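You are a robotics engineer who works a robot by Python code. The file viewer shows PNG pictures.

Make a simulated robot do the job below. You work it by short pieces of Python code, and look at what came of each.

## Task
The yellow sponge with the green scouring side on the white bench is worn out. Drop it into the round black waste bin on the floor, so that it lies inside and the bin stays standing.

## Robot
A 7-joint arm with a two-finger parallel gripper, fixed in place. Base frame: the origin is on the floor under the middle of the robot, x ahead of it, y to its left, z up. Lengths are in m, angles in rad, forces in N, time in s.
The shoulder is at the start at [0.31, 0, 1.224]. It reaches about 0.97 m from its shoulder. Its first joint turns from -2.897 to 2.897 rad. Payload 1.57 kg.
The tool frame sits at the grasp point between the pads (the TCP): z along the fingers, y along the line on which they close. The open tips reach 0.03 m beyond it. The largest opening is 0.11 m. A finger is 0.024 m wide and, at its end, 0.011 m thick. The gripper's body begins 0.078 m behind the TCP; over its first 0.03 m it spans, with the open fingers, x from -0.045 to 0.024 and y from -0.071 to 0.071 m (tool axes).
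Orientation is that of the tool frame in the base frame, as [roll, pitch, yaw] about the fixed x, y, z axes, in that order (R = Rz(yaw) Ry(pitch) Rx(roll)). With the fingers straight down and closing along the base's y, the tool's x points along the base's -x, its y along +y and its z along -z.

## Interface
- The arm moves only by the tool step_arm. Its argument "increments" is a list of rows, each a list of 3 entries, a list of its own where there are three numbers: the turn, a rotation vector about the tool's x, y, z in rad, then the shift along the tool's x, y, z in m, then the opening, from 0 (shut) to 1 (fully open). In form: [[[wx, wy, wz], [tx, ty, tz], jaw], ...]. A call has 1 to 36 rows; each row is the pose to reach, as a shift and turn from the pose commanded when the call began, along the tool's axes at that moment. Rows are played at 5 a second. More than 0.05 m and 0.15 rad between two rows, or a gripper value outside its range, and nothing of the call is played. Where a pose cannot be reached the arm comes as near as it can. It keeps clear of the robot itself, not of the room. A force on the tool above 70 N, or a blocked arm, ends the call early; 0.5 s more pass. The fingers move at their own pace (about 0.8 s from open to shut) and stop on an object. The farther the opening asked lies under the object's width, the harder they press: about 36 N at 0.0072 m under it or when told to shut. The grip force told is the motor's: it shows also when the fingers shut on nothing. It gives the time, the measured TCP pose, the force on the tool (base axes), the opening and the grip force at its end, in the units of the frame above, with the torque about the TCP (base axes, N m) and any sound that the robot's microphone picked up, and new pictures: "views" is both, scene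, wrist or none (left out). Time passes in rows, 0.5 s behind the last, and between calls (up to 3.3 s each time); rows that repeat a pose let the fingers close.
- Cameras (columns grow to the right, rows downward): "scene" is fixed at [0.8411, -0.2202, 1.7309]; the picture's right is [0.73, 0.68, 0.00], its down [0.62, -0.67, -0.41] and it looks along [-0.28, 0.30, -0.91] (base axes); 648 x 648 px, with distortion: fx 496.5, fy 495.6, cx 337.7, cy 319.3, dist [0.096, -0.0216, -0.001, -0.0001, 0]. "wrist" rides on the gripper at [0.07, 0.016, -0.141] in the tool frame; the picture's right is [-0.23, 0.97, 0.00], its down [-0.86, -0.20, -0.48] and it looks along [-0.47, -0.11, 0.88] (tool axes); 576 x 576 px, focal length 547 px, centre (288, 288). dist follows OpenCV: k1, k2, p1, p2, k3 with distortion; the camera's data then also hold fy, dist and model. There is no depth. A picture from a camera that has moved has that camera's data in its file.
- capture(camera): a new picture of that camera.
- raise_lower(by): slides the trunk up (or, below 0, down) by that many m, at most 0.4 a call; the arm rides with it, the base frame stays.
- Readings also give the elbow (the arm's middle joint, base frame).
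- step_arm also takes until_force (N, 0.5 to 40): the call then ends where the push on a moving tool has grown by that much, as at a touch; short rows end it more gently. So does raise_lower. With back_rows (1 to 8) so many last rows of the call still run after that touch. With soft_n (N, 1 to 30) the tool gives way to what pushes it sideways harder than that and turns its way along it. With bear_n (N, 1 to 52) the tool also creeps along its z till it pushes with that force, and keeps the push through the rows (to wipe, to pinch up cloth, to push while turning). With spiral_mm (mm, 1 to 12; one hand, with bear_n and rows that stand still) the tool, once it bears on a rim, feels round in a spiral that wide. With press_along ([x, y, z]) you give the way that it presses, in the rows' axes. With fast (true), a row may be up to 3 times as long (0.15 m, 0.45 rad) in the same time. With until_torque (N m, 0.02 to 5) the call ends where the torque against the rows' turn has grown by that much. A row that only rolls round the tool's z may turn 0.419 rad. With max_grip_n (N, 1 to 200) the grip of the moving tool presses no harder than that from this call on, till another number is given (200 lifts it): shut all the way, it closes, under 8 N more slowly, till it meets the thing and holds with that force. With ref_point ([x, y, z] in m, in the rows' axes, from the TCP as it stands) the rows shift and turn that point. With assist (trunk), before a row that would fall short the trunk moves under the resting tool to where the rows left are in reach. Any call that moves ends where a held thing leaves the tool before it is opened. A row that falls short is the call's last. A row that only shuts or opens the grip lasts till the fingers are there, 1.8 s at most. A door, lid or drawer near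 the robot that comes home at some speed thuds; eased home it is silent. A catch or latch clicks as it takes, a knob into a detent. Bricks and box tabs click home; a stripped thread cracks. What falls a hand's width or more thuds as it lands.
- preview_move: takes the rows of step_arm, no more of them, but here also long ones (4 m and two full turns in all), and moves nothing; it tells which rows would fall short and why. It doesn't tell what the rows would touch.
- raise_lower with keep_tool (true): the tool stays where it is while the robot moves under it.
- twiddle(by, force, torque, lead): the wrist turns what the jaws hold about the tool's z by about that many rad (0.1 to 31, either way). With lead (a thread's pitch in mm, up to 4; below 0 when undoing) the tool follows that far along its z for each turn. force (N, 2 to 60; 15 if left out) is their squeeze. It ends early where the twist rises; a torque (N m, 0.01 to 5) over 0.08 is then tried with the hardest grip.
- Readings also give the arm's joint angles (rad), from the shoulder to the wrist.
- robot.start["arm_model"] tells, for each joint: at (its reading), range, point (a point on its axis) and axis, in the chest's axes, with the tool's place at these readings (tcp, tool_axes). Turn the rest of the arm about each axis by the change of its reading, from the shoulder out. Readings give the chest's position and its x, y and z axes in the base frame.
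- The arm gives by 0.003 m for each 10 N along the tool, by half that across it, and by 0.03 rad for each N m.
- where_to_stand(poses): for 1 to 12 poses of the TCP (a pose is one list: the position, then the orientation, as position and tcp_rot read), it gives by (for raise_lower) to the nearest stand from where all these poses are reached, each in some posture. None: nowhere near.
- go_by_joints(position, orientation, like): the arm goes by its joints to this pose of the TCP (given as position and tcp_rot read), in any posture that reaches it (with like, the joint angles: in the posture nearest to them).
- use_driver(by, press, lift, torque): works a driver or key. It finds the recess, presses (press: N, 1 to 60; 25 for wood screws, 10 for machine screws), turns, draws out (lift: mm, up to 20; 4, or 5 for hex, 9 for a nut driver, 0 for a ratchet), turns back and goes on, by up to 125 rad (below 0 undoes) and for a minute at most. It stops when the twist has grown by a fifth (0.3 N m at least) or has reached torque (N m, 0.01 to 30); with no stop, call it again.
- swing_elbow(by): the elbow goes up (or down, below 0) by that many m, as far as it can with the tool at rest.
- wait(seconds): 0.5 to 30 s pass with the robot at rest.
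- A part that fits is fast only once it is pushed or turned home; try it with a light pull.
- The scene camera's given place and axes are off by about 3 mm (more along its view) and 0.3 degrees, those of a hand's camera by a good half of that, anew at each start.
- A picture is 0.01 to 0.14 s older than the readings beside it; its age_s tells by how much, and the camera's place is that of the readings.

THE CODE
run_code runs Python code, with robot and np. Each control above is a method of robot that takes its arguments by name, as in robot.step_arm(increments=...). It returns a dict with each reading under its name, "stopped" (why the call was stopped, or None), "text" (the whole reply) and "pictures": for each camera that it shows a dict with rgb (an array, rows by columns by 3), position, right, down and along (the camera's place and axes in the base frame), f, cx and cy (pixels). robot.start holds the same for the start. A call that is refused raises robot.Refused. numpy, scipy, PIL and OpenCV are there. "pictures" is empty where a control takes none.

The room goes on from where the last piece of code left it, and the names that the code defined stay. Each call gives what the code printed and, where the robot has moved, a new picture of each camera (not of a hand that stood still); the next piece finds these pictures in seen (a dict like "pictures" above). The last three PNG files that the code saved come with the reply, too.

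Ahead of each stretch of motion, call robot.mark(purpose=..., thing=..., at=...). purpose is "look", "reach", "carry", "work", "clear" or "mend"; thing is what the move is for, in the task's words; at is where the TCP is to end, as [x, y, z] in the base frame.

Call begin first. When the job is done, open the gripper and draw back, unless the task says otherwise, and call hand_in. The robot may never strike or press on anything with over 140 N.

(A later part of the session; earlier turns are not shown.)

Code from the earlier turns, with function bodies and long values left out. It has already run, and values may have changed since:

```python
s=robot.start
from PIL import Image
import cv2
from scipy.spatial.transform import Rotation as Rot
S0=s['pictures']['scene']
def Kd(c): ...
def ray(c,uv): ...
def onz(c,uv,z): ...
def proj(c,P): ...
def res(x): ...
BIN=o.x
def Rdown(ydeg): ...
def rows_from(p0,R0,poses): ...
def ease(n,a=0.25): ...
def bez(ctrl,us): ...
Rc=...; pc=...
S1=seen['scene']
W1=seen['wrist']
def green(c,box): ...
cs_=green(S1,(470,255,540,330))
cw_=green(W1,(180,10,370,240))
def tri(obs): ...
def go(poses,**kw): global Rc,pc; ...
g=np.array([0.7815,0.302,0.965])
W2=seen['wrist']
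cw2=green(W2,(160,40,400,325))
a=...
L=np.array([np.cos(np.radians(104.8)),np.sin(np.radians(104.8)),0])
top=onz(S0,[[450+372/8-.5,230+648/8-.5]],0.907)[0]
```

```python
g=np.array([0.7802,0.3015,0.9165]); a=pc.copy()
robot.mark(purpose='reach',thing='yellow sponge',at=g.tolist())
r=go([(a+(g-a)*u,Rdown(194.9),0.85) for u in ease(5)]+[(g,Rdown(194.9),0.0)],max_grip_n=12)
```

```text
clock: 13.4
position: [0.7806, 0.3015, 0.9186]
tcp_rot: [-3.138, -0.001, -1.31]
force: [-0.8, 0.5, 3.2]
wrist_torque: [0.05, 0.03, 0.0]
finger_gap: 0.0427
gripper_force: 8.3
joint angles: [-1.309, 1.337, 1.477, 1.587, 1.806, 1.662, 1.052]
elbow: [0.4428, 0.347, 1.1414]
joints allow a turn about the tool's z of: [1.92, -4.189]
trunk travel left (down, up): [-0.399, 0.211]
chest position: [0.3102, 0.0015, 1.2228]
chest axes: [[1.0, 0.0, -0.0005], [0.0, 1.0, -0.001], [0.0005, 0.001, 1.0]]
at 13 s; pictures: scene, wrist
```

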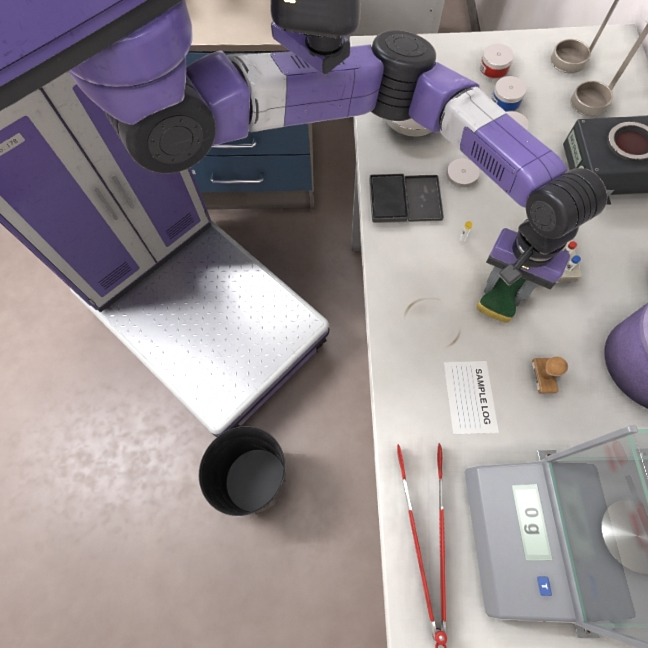

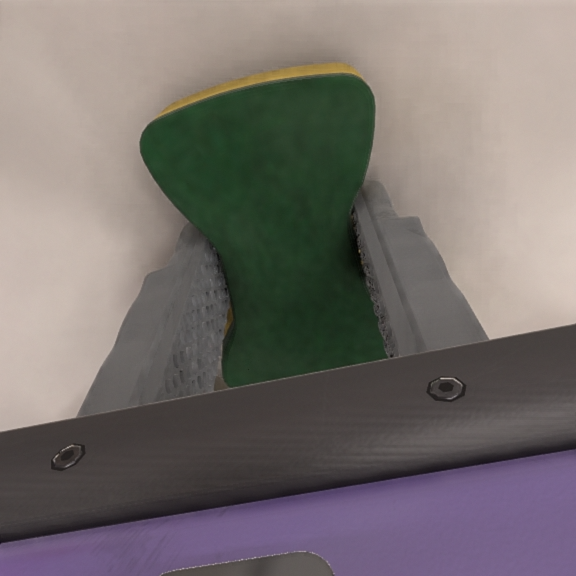

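```python
from scipy.interpolate import splprep,splev,BSpline
def bsp(ctrl,us,k=3):
    C=np.array(ctrl,float); n=len(C); k=min(k,n-1)
    kn=np.r_[[0]*k,np.linspace(0,1,n-k+1),[1]*k]
    P=BSpline(kn,C,k)(np.linspace(0,1,2001))
    L=np.r_[0,np.cumsum(np.linalg.norm(np.diff(P,axis=0),axis=1))]; tot=L[-1]; L/=tot
    return np.array([np.interp(us,L,P[:,i]) for i in range(3)]).T,tot
sh=np.array([0.31,0,1.223]); nb=np.array([0.71,0.7042,0])
def circle(w):
    d=w-sh; D=np.linalg.norm(d); d/=D; l1,l2=0.383,0.3405
    a=(l1**2-l2**2+D*D)/(2*D); h=np.sqrt(max(l1**2-a*a,0))
    left=np.cross([0,0,1],d); left/=np.linalg.norm(left); up=np.cross(d,left)
    return sh+a*d,h,left,up
for t,e in [([0.4255,-0.2654,1.1172],[0.685,-0.0615,1.282]),([0.7768,0.3049,1.0569],[0.4635,0.3501,1.1792]),([0.7827,0.301,0.9666],[0.4503,0.3504,1.1689]),([0.7806,0.3015,0.9186],[0.4428,0.347,1.1414])]:
    c,h,l,u=circle(np.array(t)+[0,0,.243]); v=np.array(e)-c; print('swivel',np.degrees(np.arctan2(v@u,v@l)),h,np.linalg.norm(v))
def carry(zend,yend,n=36):
    us=ease(n,0.17)
    P,tot=bsp([pc,pc+[0,0,0.06],[0.76,0.255,1.01],[0.64,0.0,1.0],[0.54,-0.23,0.95],[BIN[0],BIN[1],0.68],[BIN[0],BIN[1],zend]],us)
    fr=np.clip((pc[1]-P[:,1])/(pc[1]-BIN[1]),0,1)
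    return [(p,Rdown(194.9+(yend-194.9)*f),0.0) for p,f in zip(P,fr)],P,tot
for zend in (0.31,0.33,0.35,0.37):
    for yend in (194.9,150,110):
        poses,P,tot=carry(zend,yend)
        print(zend,yend,round(tot,3),robot.preview_move(increments=rows_from(pc,Rc,poses))['text'][:220])
poses,P,tot=carry(0.35,150)
for p in P:
    c,h,l,u=circle(p+[0,0,.243]); out=[]
    for sw in (-60,-40,-20,0,20,40):
        e=c+h*(np.cos(np.radians(sw))*l+np.sin(np.radians(sw))*u)
        out.append(np.hypot(max(0.509-e@nb,0),max(e[2]-0.882,0)))
    print(p,round(0.509-p@nb,3),np.round(out,3))
```

```text
swivel -6.243944582980793 0.3214973183216928 0.3212310394217517
swivel -22.608588614265912 0.22665720967842554 0.22659537749809072
swivel -11.987563108648553 0.22804808347623706 0.22511644342324297
swivel -12.392736457891003 0.22700835856370347 0.22581288227810198
0.31 194.9 1.226 would fall short: row 34, 35, 36 (row 34: the arm is stretched; short by 0.016 m and 0.0 rad; the last pose is in reach with the trunk moved by -0.1 m; with assist the robot looks for a place from which the rows are in r
0.31 150 1.226 would fall short: row 34, 35, 36 (row 34: the arm is stretched; short by 0.016 m and 0.0 rad; the last pose is in reach with the trunk moved by -0.1 m; with assist the robot looks for a place from which the rows are in r
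0.31 110 1.226 would fall short: row 34, 35, 36 (row 34: the arm is stretched; short by 0.016 m and 0.0 rad; the last pose is in reach with the trunk moved by -0.1 m; with assist the robot looks for a place from which the rows are in r
0.33 194.9 1.206 would fall short: row 35, 36 (row 35: the arm is stretched; short by 0.005 m and 0.0 rad; the last pose is in reach with the trunk moved by -0.1 m; with assist the robot looks for a place from which the rows are in reach
0.33 150 1.206 would fall short: row 35, 36 (row 35: the arm is stretched; short by 0.005 m and 0.0 rad; the last pose is in reach with the trunk moved by -0.1 m; with assist the robot looks for a place from which the rows are in reach
0.33 110 1.206 would fall short: row 35, 36 (row 35: the arm is stretched; short by 0.005 m and 0.0 rad; the last pose is in reach with the trunk moved by -0.1 m; with assist the robot looks for a place from which the rows are in reach
0.35 194.9 1.187 every row is in reach
0.35 150 1.187 every row is in reach
0.35 110 1.187 every row is in reach
0.37 194.9 1.167 every row is in reach
0.37 150 1.167 every row is in reach
0.37 110 1.167 every row is in reach
[0.7802 0.3015 0.9186] -0.257 [0.112 0.162 0.23  0.307 0.385 0.452]
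[0.7801 0.3013 0.9264] -0.257 [0.115 0.166 0.234 0.312 0.389 0.457]
[0.7794 0.2998 0.9416] -0.255 [0.122 0.173 0.242 0.32  0.398 0.467]
[0.7765 0.2932 0.9639] -0.249 [0.13  0.182 0.252 0.332 0.412 0.482]
[0.7676 0.2734 0.9858] -0.229 [0.133 0.188 0.261 0.344 0.428 0.501]
[0.753  0.2414 0.9972] -0.196 [0.127 0.185 0.262 0.351 0.439 0.517]
[0.7365 0.2057 1.0018] -0.159 [0.118 0.179 0.26  0.353 0.446 0.528]
[0.7197 0.1697 1.0033] -0.122 [0.109 0.172 0.257 0.354 0.452 0.537]
[0.703  0.1337 1.0032] -0.084 [0.1   0.166 0.254 0.355 0.455 0.544]
[0.6863 0.0977 1.0017] -0.047 [0.092 0.16  0.251 0.354 0.458 0.549]
[0.6697 0.0617 0.9993] -0.01 [0.085 0.154 0.247 0.353 0.459 0.552]
[0.6532 0.0258 0.9958] 0.027 [0.079 0.148 0.243 0.351 0.459 0.554]
[ 0.6368 -0.0102  0.9915] 0.064 [0.075 0.143 0.239 0.348 0.458 0.554]
[ 0.6207 -0.046   0.9857] 0.101 [0.073 0.137 0.234 0.345 0.455 0.552]
[ 0.6049 -0.0814  0.9772] 0.137 [0.075 0.13  0.228 0.339 0.45  0.548]
[ 0.5896 -0.1158  0.9646] 0.172 [0.083 0.122 0.22  0.331 0.442 0.54 ]
[ 0.5753 -0.148   0.9465] 0.205 [0.094 0.111 0.208 0.319 0.429 0.526]
[ 0.5625 -0.1765  0.9221] 0.234 [0.107 0.1   0.194 0.303 0.412 0.507]
[ 0.5518 -0.1999  0.892 ] 0.258 [0.118 0.091 0.179 0.284 0.39  0.483]
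[ 0.5434 -0.2178  0.8576] 0.277 [0.127 0.085 0.163 0.264 0.365 0.455]
[ 0.5372 -0.2309  0.8206] 0.29 [0.134 0.081 0.147 0.242 0.338 0.425]
[ 0.5325 -0.2403  0.7823] 0.3 [0.139 0.079 0.132 0.221 0.311 0.395]
[ 0.5291 -0.2473  0.7434] 0.307 [0.143 0.08  0.119 0.201 0.284 0.365]
[ 0.5264 -0.2524  0.7041] 0.313 [0.147 0.083 0.108 0.181 0.259 0.336]
[ 0.5244 -0.2563  0.6646] 0.317 [0.152 0.088 0.099 0.163 0.235 0.308]
[ 0.5229 -0.2592  0.6251] 0.32 [0.159 0.095 0.094 0.147 0.213 0.283]
[ 0.5217 -0.2614  0.5854] 0.323 [0.166 0.105 0.093 0.134 0.194 0.26 ]
[ 0.5208 -0.263   0.5458] 0.324 [0.175 0.118 0.098 0.127 0.179 0.241]
[ 0.5202 -0.2642  0.5061] 0.326 [0.186 0.134 0.11  0.127 0.17  0.227]
[ 0.5197 -0.2651  0.4664] 0.327 [0.199 0.153 0.129 0.136 0.17  0.219]
[ 0.5194 -0.2656  0.4294] 0.327 [0.215 0.176 0.153 0.155 0.179 0.22 ]
[ 0.5193 -0.2658  0.3983] 0.327 [0.232 0.2   0.181 0.18  0.197 0.229]
[ 0.5192 -0.2659  0.3749] 0.328 [0.249 0.224 0.21  0.208 0.22  0.243]
[ 0.5192 -0.2659  0.3597] 0.328 [0.264 0.245 0.234 0.233 0.241 0.258]
[ 0.5192 -0.2659  0.352 ] 0.328 [0.274 0.26  0.251 0.25  0.256 0.269]
[ 0.5192 -0.2659  0.35  ] 0.328 [0.277 0.264 0.256 0.255 0.261 0.272]
at 13 s; pictures: scene, wrist
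```

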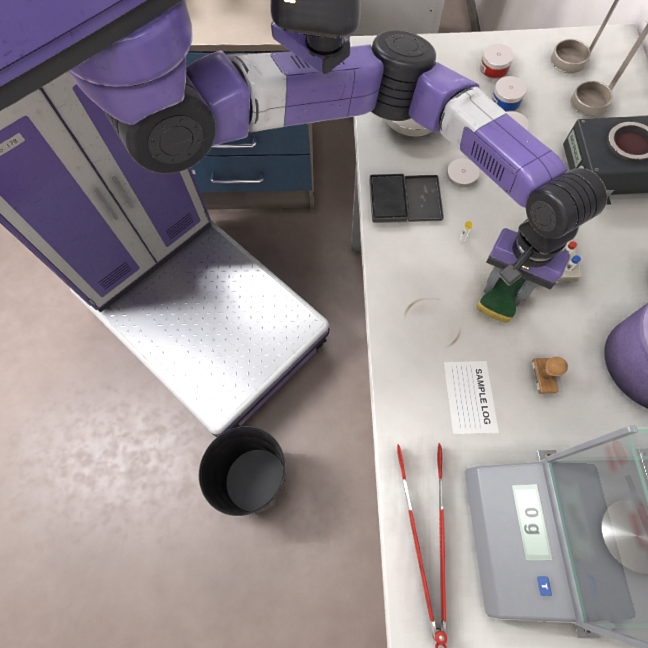

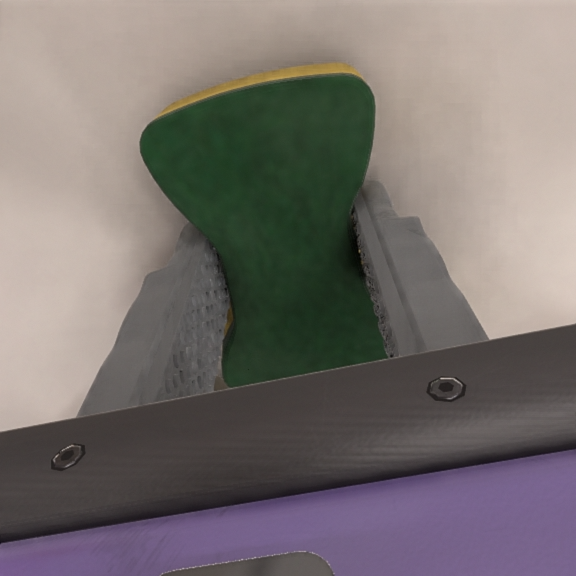

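```python
us=ease(26,0.22)
P,tot=bsp([pc,pc+[0,0,0.06],[0.76,0.255,1.01],[0.64,0.0,1.005],[0.53,-0.245,0.97],[BIN[0],BIN[1]-0.01,0.82]],us)
fr=np.clip((pc[1]-P[:,1])/(pc[1]-P[-1,1]),0,1)
poses=[(p,Rdown(194.9+(120-194.9)*f),0.0) for p,f in zip(P,fr)]
print(tot,np.linalg.norm(np.diff(P,axis=0),axis=1).max())
t=robot.preview_move(increments=rows_from(pc,Rc,poses))['text']; print(t)
if 'would fall short' not in t:
    robot.mark(purpose='carry',thing='yellow sponge',at=[float(BIN[0]),float(BIN[1]),0.355])
    r=go(poses)
```

```text
0.7666406876332713 0.03780249246618639
every row is in reach
clock: 19.1
position: [0.5186, -0.2764, 0.8221]
tcp_rot: [3.138, -0.005, -2.618]
force: [-0.4, 0.5, 0.1]
wrist_torque: [0.0, -0.03, 0.0]
finger_gap: 0.039
gripper_force: 8.6
joint angles: [-0.164, 1.285, 1.904, 2.25, 1.997, 1.501, 0.469]
elbow: [0.6746, 0.0243, 1.1047]
joints allow a turn about the tool's z of: [2.967, -3.665]
trunk travel left (down, up): [-0.399, 0.211]
chest position: [0.3102, 0.0002, 1.2234]
chest axes: [[1.0, 0.0, -0.0006], [0.0, 1.0, 0.0001], [0.0006, -0.0001, 1.0]]
at 19 s; pictures: scene, wrist
```

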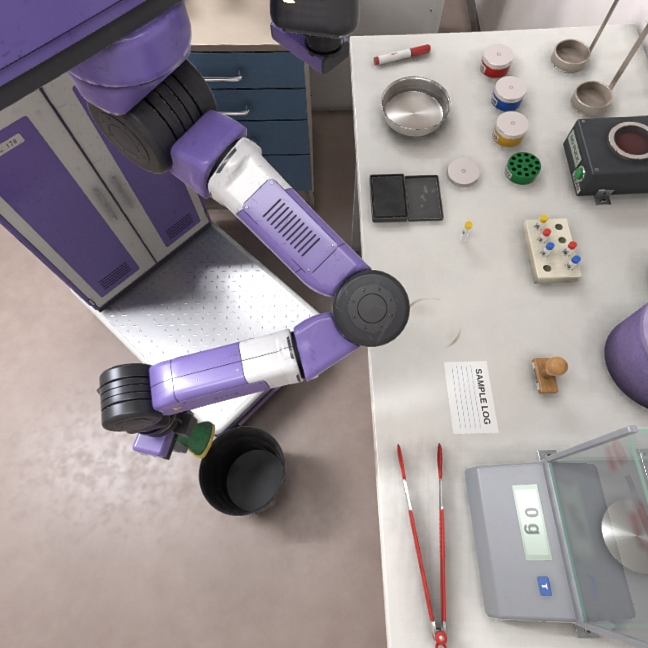

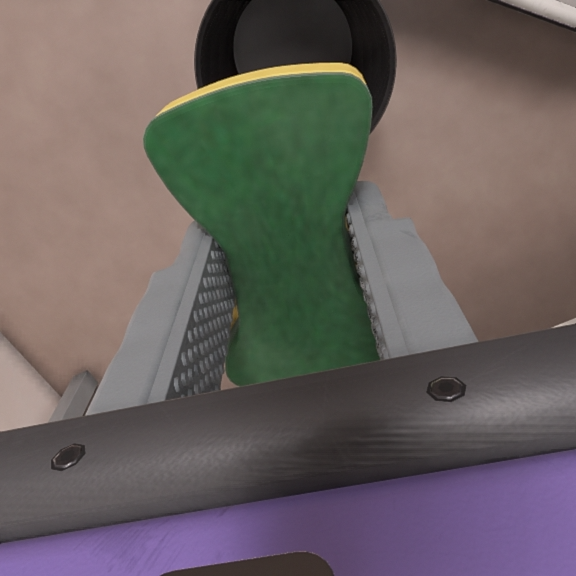

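```python
c,h,l,u=circle(np.array(r['position'])+[0,0,.243]); v=np.array(r['elbow'])-c; print('swivel',np.degrees(np.arctan2(v@u,v@l)))
W3=seen['wrist']; im=W3['rgb'].copy()
th=np.linspace(0,2*np.pi,60)
for q in proj(W3,np.c_[BIN[0]+BIN[3]*np.cos(th),BIN[1]+BIN[3]*np.sin(th),np.full(60,BIN[2])]): cv2.circle(im,(int(round(q[0])),int(round(q[1]))),1,(255,0,0),-1)
Image.fromarray(im).save('a.png')
am=s['arm_model']
def fk(q):
    T=np.eye(4); axs=[];pts=[]
    for i in range(7):
        a=np.array(am['axis'][i]); a=a/np.linalg.norm(a); p=np.array(am['point'][i])
        axs.append(T[:3,:3]@a); pts.append(T[:3,:3]@p+T[:3,3]+sh)
        M=np.eye(4); M[:3,:3]=Rot.from_rotvec(a*(q[i]-am['at'][i])).as_matrix(); M[:3,3]=p-M[:3,:3]@p; T=T@M
    return T[:3,:3]@np.array(am['tcp'])+T[:3,3]+sh,T[:3,:3]@np.array(am['tool_axes']).T,np.array(axs),np.array(pts)
def track(q,poses):
    q=np.array(q,float); out=[]
    for p,R,_ in poses:
        for it in range(40):
            t,Rt,ax,pt=fk(q); J=np.r_[np.cross(ax,t-pt).T,ax.T]
            e=np.r_[p-t,Rot.from_matrix(R@Rt.T).as_rotvec()]
            q+=0.25*np.linalg.pinv(J)@e
        out.append((q.copy(),fk(q)[3][3],fk(q)[2][3]))
    return out
o=track([-1.309,1.337,1.477,1.587,1.806,1.662,1.052],poses); print('min-norm model of last move',o[-1][:2])
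def desc(bul):
    us=ease(18,0.25)
    P,tot=bsp([pc,[BIN[0]-bul*0.4,BIN[1]-0.01-bul,0.70],[BIN[0]-bul*0.4,BIN[1]-0.01-bul,0.52],[BIN[0],BIN[1],0.355]],us)
    return [(p,Rc,0.0) for p in P]
for bul in (0,0.04):
    ps=desc(bul); print(bul,robot.preview_move(increments=rows_from(pc,Rc,ps))['text'])
    for (p,_,_),(q,e,ax) in zip(ps,track(r['joint angles'],ps)):
        c,h,l,u=circle(p+[0,0,.243]); v=e-c
        worst=min(np.hypot(max(0.509-E@nb,0),max(E[2]-0.882,0)) for E in [c+h*(np.cos(a)*l+np.sin(a)*u) for a in np.radians(np.arange(-40,30,5))])
        print(p,e,round(np.degrees(np.arctan2(v@u,v@l))),round(np.hypot(max(0.509-e@nb,0),max(e[2]-0.882,0)),3),round(worst,3))
```

```text
swivel -4.594019915847225
min-norm model of last move (array([-0.2019,  1.1833,  1.858 ,  2.2456,  2.0472,  1.6019,  0.5252]), array([0.6588, 0.0345, 1.0699]))
0 every row is in reach
[ 0.5192 -0.2759  0.8174] [0.6722 0.0253 1.1026] -5 0.221 0.098
[ 0.5192 -0.2759  0.8072] [0.6704 0.0255 1.0973] -5 0.216 0.097
[ 0.5192 -0.2759  0.7875] [0.6667 0.0257 1.0872] -5 0.206 0.094
[ 0.5192 -0.2759  0.759 ] [0.661  0.0254 1.073 ] -5 0.192 0.092
[ 0.5192 -0.2758  0.7251] [0.6535 0.0243 1.0566] -4 0.177 0.089
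[ 0.5192 -0.2756  0.6906] [0.6453 0.0222 1.0403] -4 0.162 0.089
[ 0.5192 -0.2753  0.6562] [0.6362 0.0189 1.0243] -4 0.149 0.09
[ 0.5192 -0.2749  0.6217] [0.6262 0.0146 1.0085] -4 0.138 0.091
[ 0.5192 -0.2744  0.5873] [0.6152 0.009  0.9928] -4 0.129 0.096
[ 0.5192 -0.2737  0.5528] [0.6029 0.002  0.9773] -4 0.124 0.102
[ 0.5192 -0.2729  0.5184] [ 0.5891 -0.0067  0.9618] -4 0.124 0.111
[ 0.5192 -0.2718  0.4839] [ 0.5734 -0.0173  0.9464] -4 0.131 0.123
[ 0.5192 -0.2706  0.4495] [ 0.5551 -0.0305  0.9312] -4 0.145 0.141
[ 0.5192 -0.2692  0.4156] [ 0.5334 -0.0471  0.9164] -4 0.167 0.165
[ 0.5192 -0.2678  0.3872] [ 0.5104 -0.0658  0.9042] -3 0.194 0.193
[ 0.5192 -0.2667  0.3676] [ 0.4895 -0.0832  0.8959] -3 0.22 0.219
[ 0.5192 -0.2661  0.3576] [ 0.4753 -0.095   0.8916] -2 0.239 0.237
[ 0.5192 -0.2659  0.355 ] [ 0.471  -0.0986  0.8906] -2 0.244 0.242
0.04 every row is in reach
[ 0.5189 -0.2768  0.8175] [0.6722 0.0243 1.1024] -5 0.221 0.099
[ 0.5176 -0.2798  0.8077] [0.6705 0.0209 1.0967] -5 0.215 0.099
[ 0.5155 -0.2852  0.7885] [0.6667 0.0151 1.0858] -5 0.205 0.099
[ 0.5129 -0.2916  0.7604] [0.6606 0.0078 1.0704] -5 0.192 0.1
[ 0.5106 -0.2974  0.7265] [0.6525 0.0007 1.0529] -6 0.177 0.1
[ 0.5089 -0.3015  0.6918] [ 0.6434 -0.0054  1.0358] -6 0.164 0.102
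[ 0.5078 -0.3039  0.6569] [ 0.6334 -0.0108  1.0193] -6 0.153 0.104
[ 0.5073 -0.3048  0.6219] [ 0.6226 -0.0159  1.0034] -6 0.144 0.108
[ 0.5073 -0.3043  0.5869] [ 0.6108 -0.021   0.988 ] -6 0.139 0.113
[ 0.5077 -0.3023  0.552 ] [ 0.598  -0.0264  0.9729] -6 0.137 0.119
[ 0.5087 -0.2991  0.5172] [ 0.5839 -0.0326  0.9583] -6 0.14 0.128
[ 0.5101 -0.2945  0.4825] [ 0.5682 -0.0398  0.9439] -5 0.147 0.141
[ 0.5119 -0.2887  0.448 ] [ 0.5503 -0.0489  0.9297] -5 0.16 0.156
[ 0.5142 -0.2817  0.4144] [ 0.5295 -0.0606  0.9159] -4 0.179 0.177
[ 0.5164 -0.2748  0.3864] [ 0.5077 -0.0741  0.9043] -3 0.202 0.2
[ 0.518  -0.2696  0.3673] [ 0.4883 -0.0872  0.8963] -2 0.224 0.222
[ 0.519  -0.2667  0.3575] [ 0.4754 -0.0964  0.892 ] -2 0.24 0.237
[ 0.5192 -0.2659  0.355 ] [ 0.4715 -0.0992  0.891 ] -2 0.244 0.242
at 19 s; pictures: scene, wrist, a.png
```

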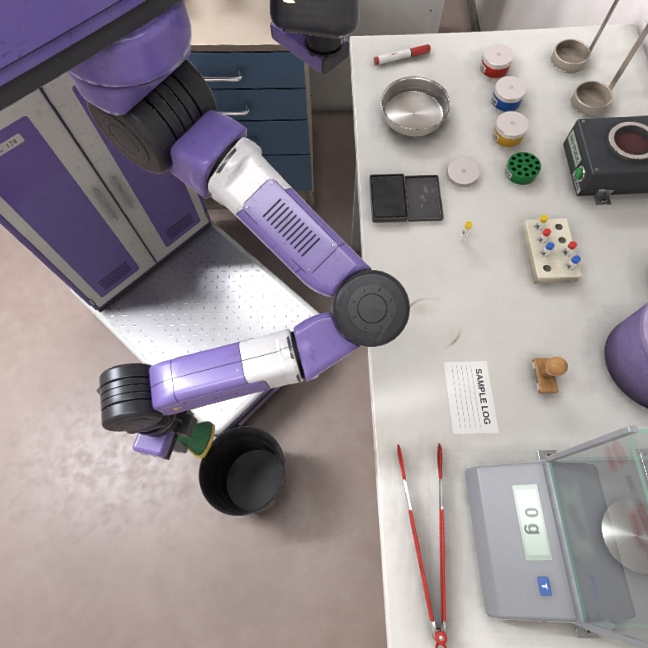

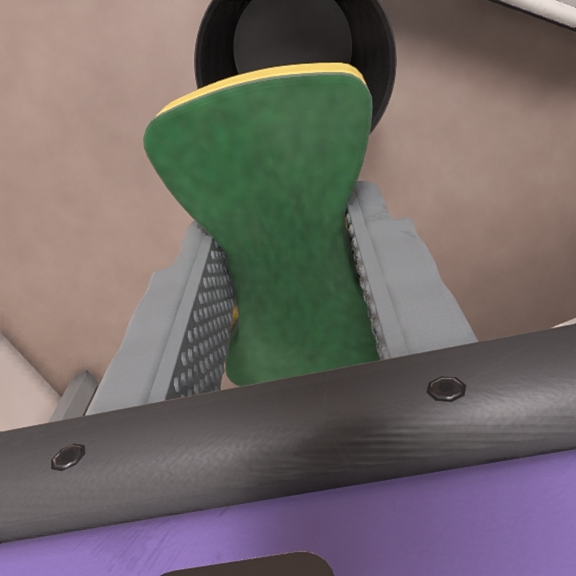

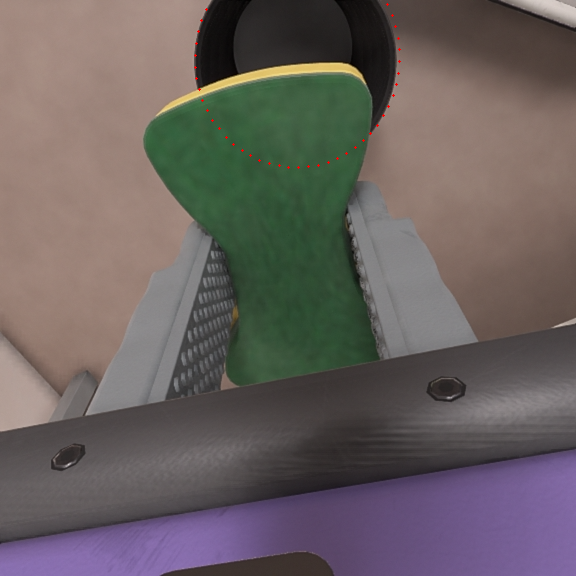

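```python
g=np.array([0.520,-0.268,0.358]); a=pc.copy()
robot.mark(purpose='carry',thing='yellow sponge',at=g.tolist())
r=go([(a+(g-a)*u,Rc,0.0) for u in ease(18,0.3)])
if r['stopped'] is None and np.linalg.norm(np.array(r['position'])-g)<0.015:
    robot.mark(purpose='clear',thing='yellow sponge',at=g.tolist())
    r=go([(g,Rc,0.85)])
```

```text
clock: 23.1
position: [0.518, -0.2695, 0.3607]
tcp_rot: [-3.138, -0.004, -2.619]
force: [-0.7, -0.3, -0.4]
wrist_torque: [0.01, -0.02, 0.01]
finger_gap: 0.0369
gripper_force: 9.7
joint angles: [0.321, 0.574, 2.058, 0.651, 2.138, 0.602, 1.073]
elbow: [0.4834, -0.0959, 0.8934]
joints allow a turn about the tool's z of: [2.094, -4.538]
trunk travel left (down, up): [-0.399, 0.211]
chest position: [0.3101, 0.0, 1.2232]
chest axes: [[1.0, 0.0, -0.0005], [0.0, 1.0, 0.0002], [0.0005, -0.0002, 1.0]]
clock: 24.7
position: [0.519, -0.2679, 0.3609]
tcp_rot: [-3.14, -0.004, -2.619]
force: [-0.6, -0.7, -0.2]
mean force: [0.06, 0.16, 0.05]
wrist_torque: [0.01, -0.03, -0.02]
finger_gap: 0.0938
gripper_force: 0.1
joint angles: [0.318, 0.574, 2.061, 0.653, 2.138, 0.6, 1.073]
elbow: [0.4819, -0.0905, 0.894]
joints allow a turn about the tool's z of: [2.094, -4.538]
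trunk travel left (down, up): [-0.399, 0.211]
chest position: [0.3101, 0.0, 1.2232]
chest axes: [[1.0, 0.0, -0.0005], [0.0, 1.0, 0.0002], [0.0005, -0.0002, 1.0]]
heard: thud
at 25 s; pictures: scene, wrist
```

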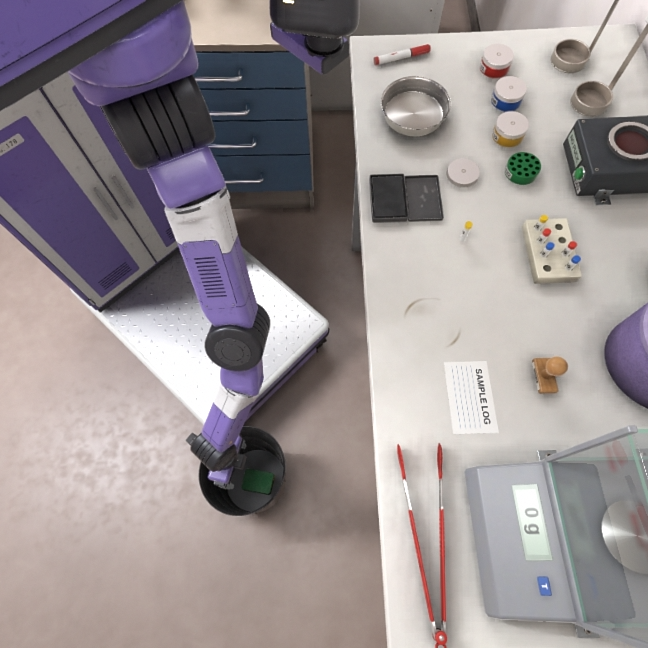

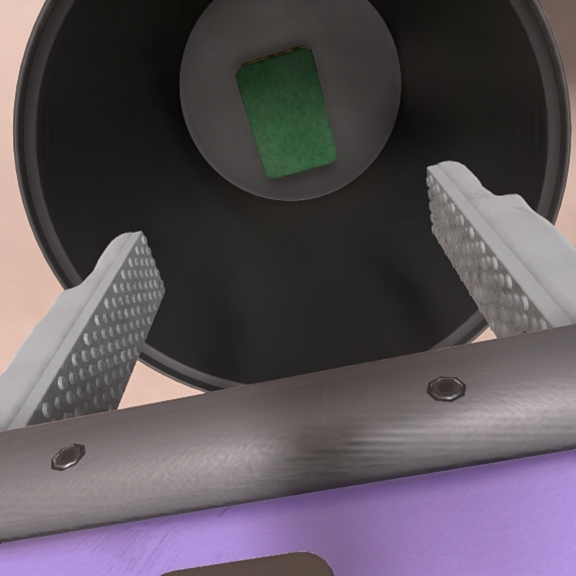

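```python
g=np.array([0.519,-0.272,0.50]); a=pc.copy()
robot.mark(purpose='clear',thing='waste bin',at=g.tolist())
r=go([(a+(g-a)*u,Rc,0.85+0.15*u) for u in ease(7,0.35)])
im=robot.capture(camera='scene')['pictures']['scene']['rgb']
Image.fromarray(np.hstack([S0['rgb'],im])).save('a.png')
```

```text
clock: 26.4
position: [0.5171, -0.2715, 0.5026]
tcp_rot: [3.141, -0.002, -2.615]
force: [0.0, 0.5, -0.1]
wrist_torque: [0.01, 0.01, -0.01]
finger_gap: 0.1101
gripper_force: 0.2
joint angles: [-0.07, 0.857, 2.265, 1.464, 2.37, 0.986, 0.702]
elbow: [0.5823, -0.0112, 0.9552]
joints allow a turn about the tool's z of: [2.618, -4.363]
trunk travel left (down, up): [-0.399, 0.211]
chest position: [0.3106, 0.001, 1.223]
chest axes: [[1.0, 0.0001, -0.0005], [-0.0001, 1.0, 0.0001], [0.0005, -0.0001, 1.0]]
at 26 s; pictures: scene, wrist, a.png
```

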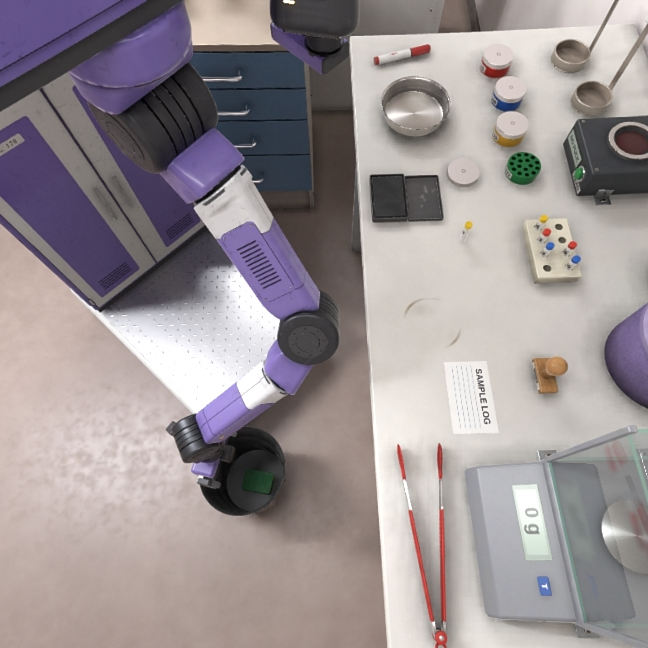

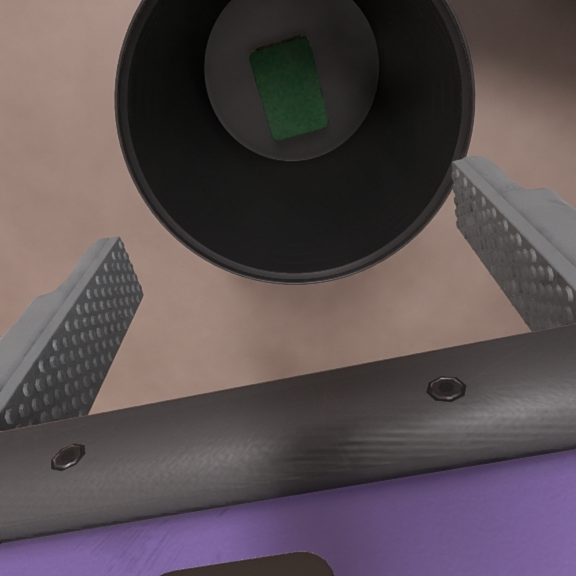

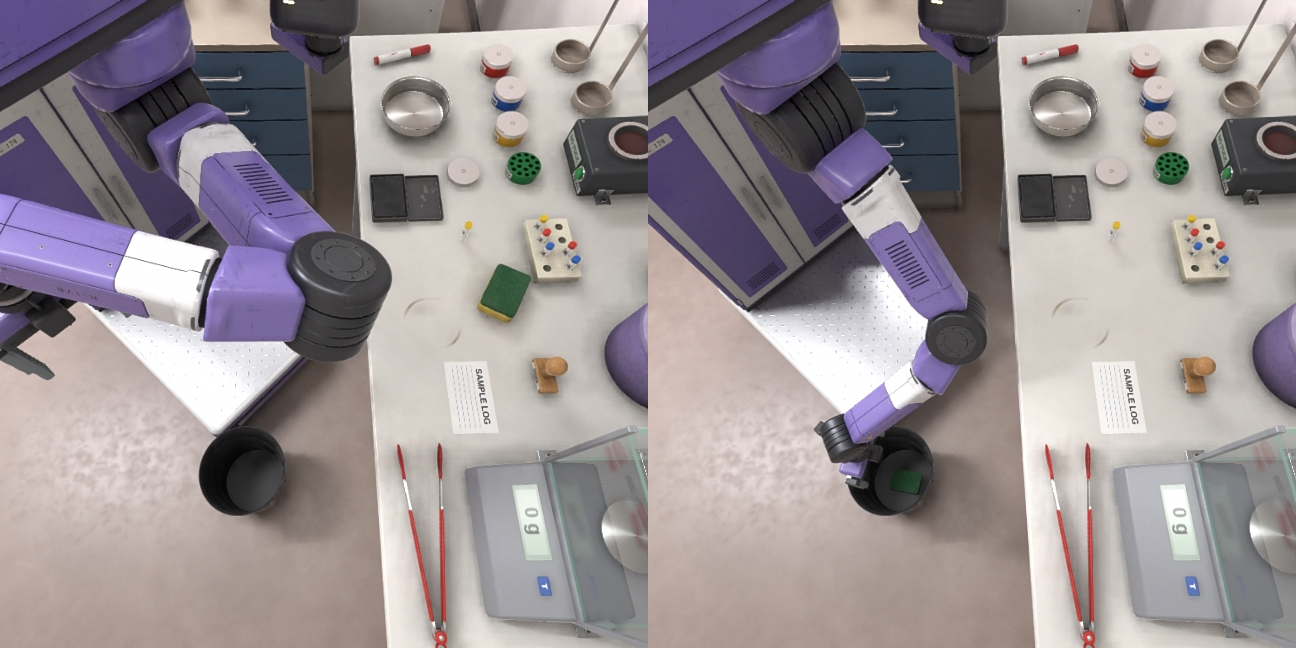

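Request:
hand_in()

```text
Handed in.
```

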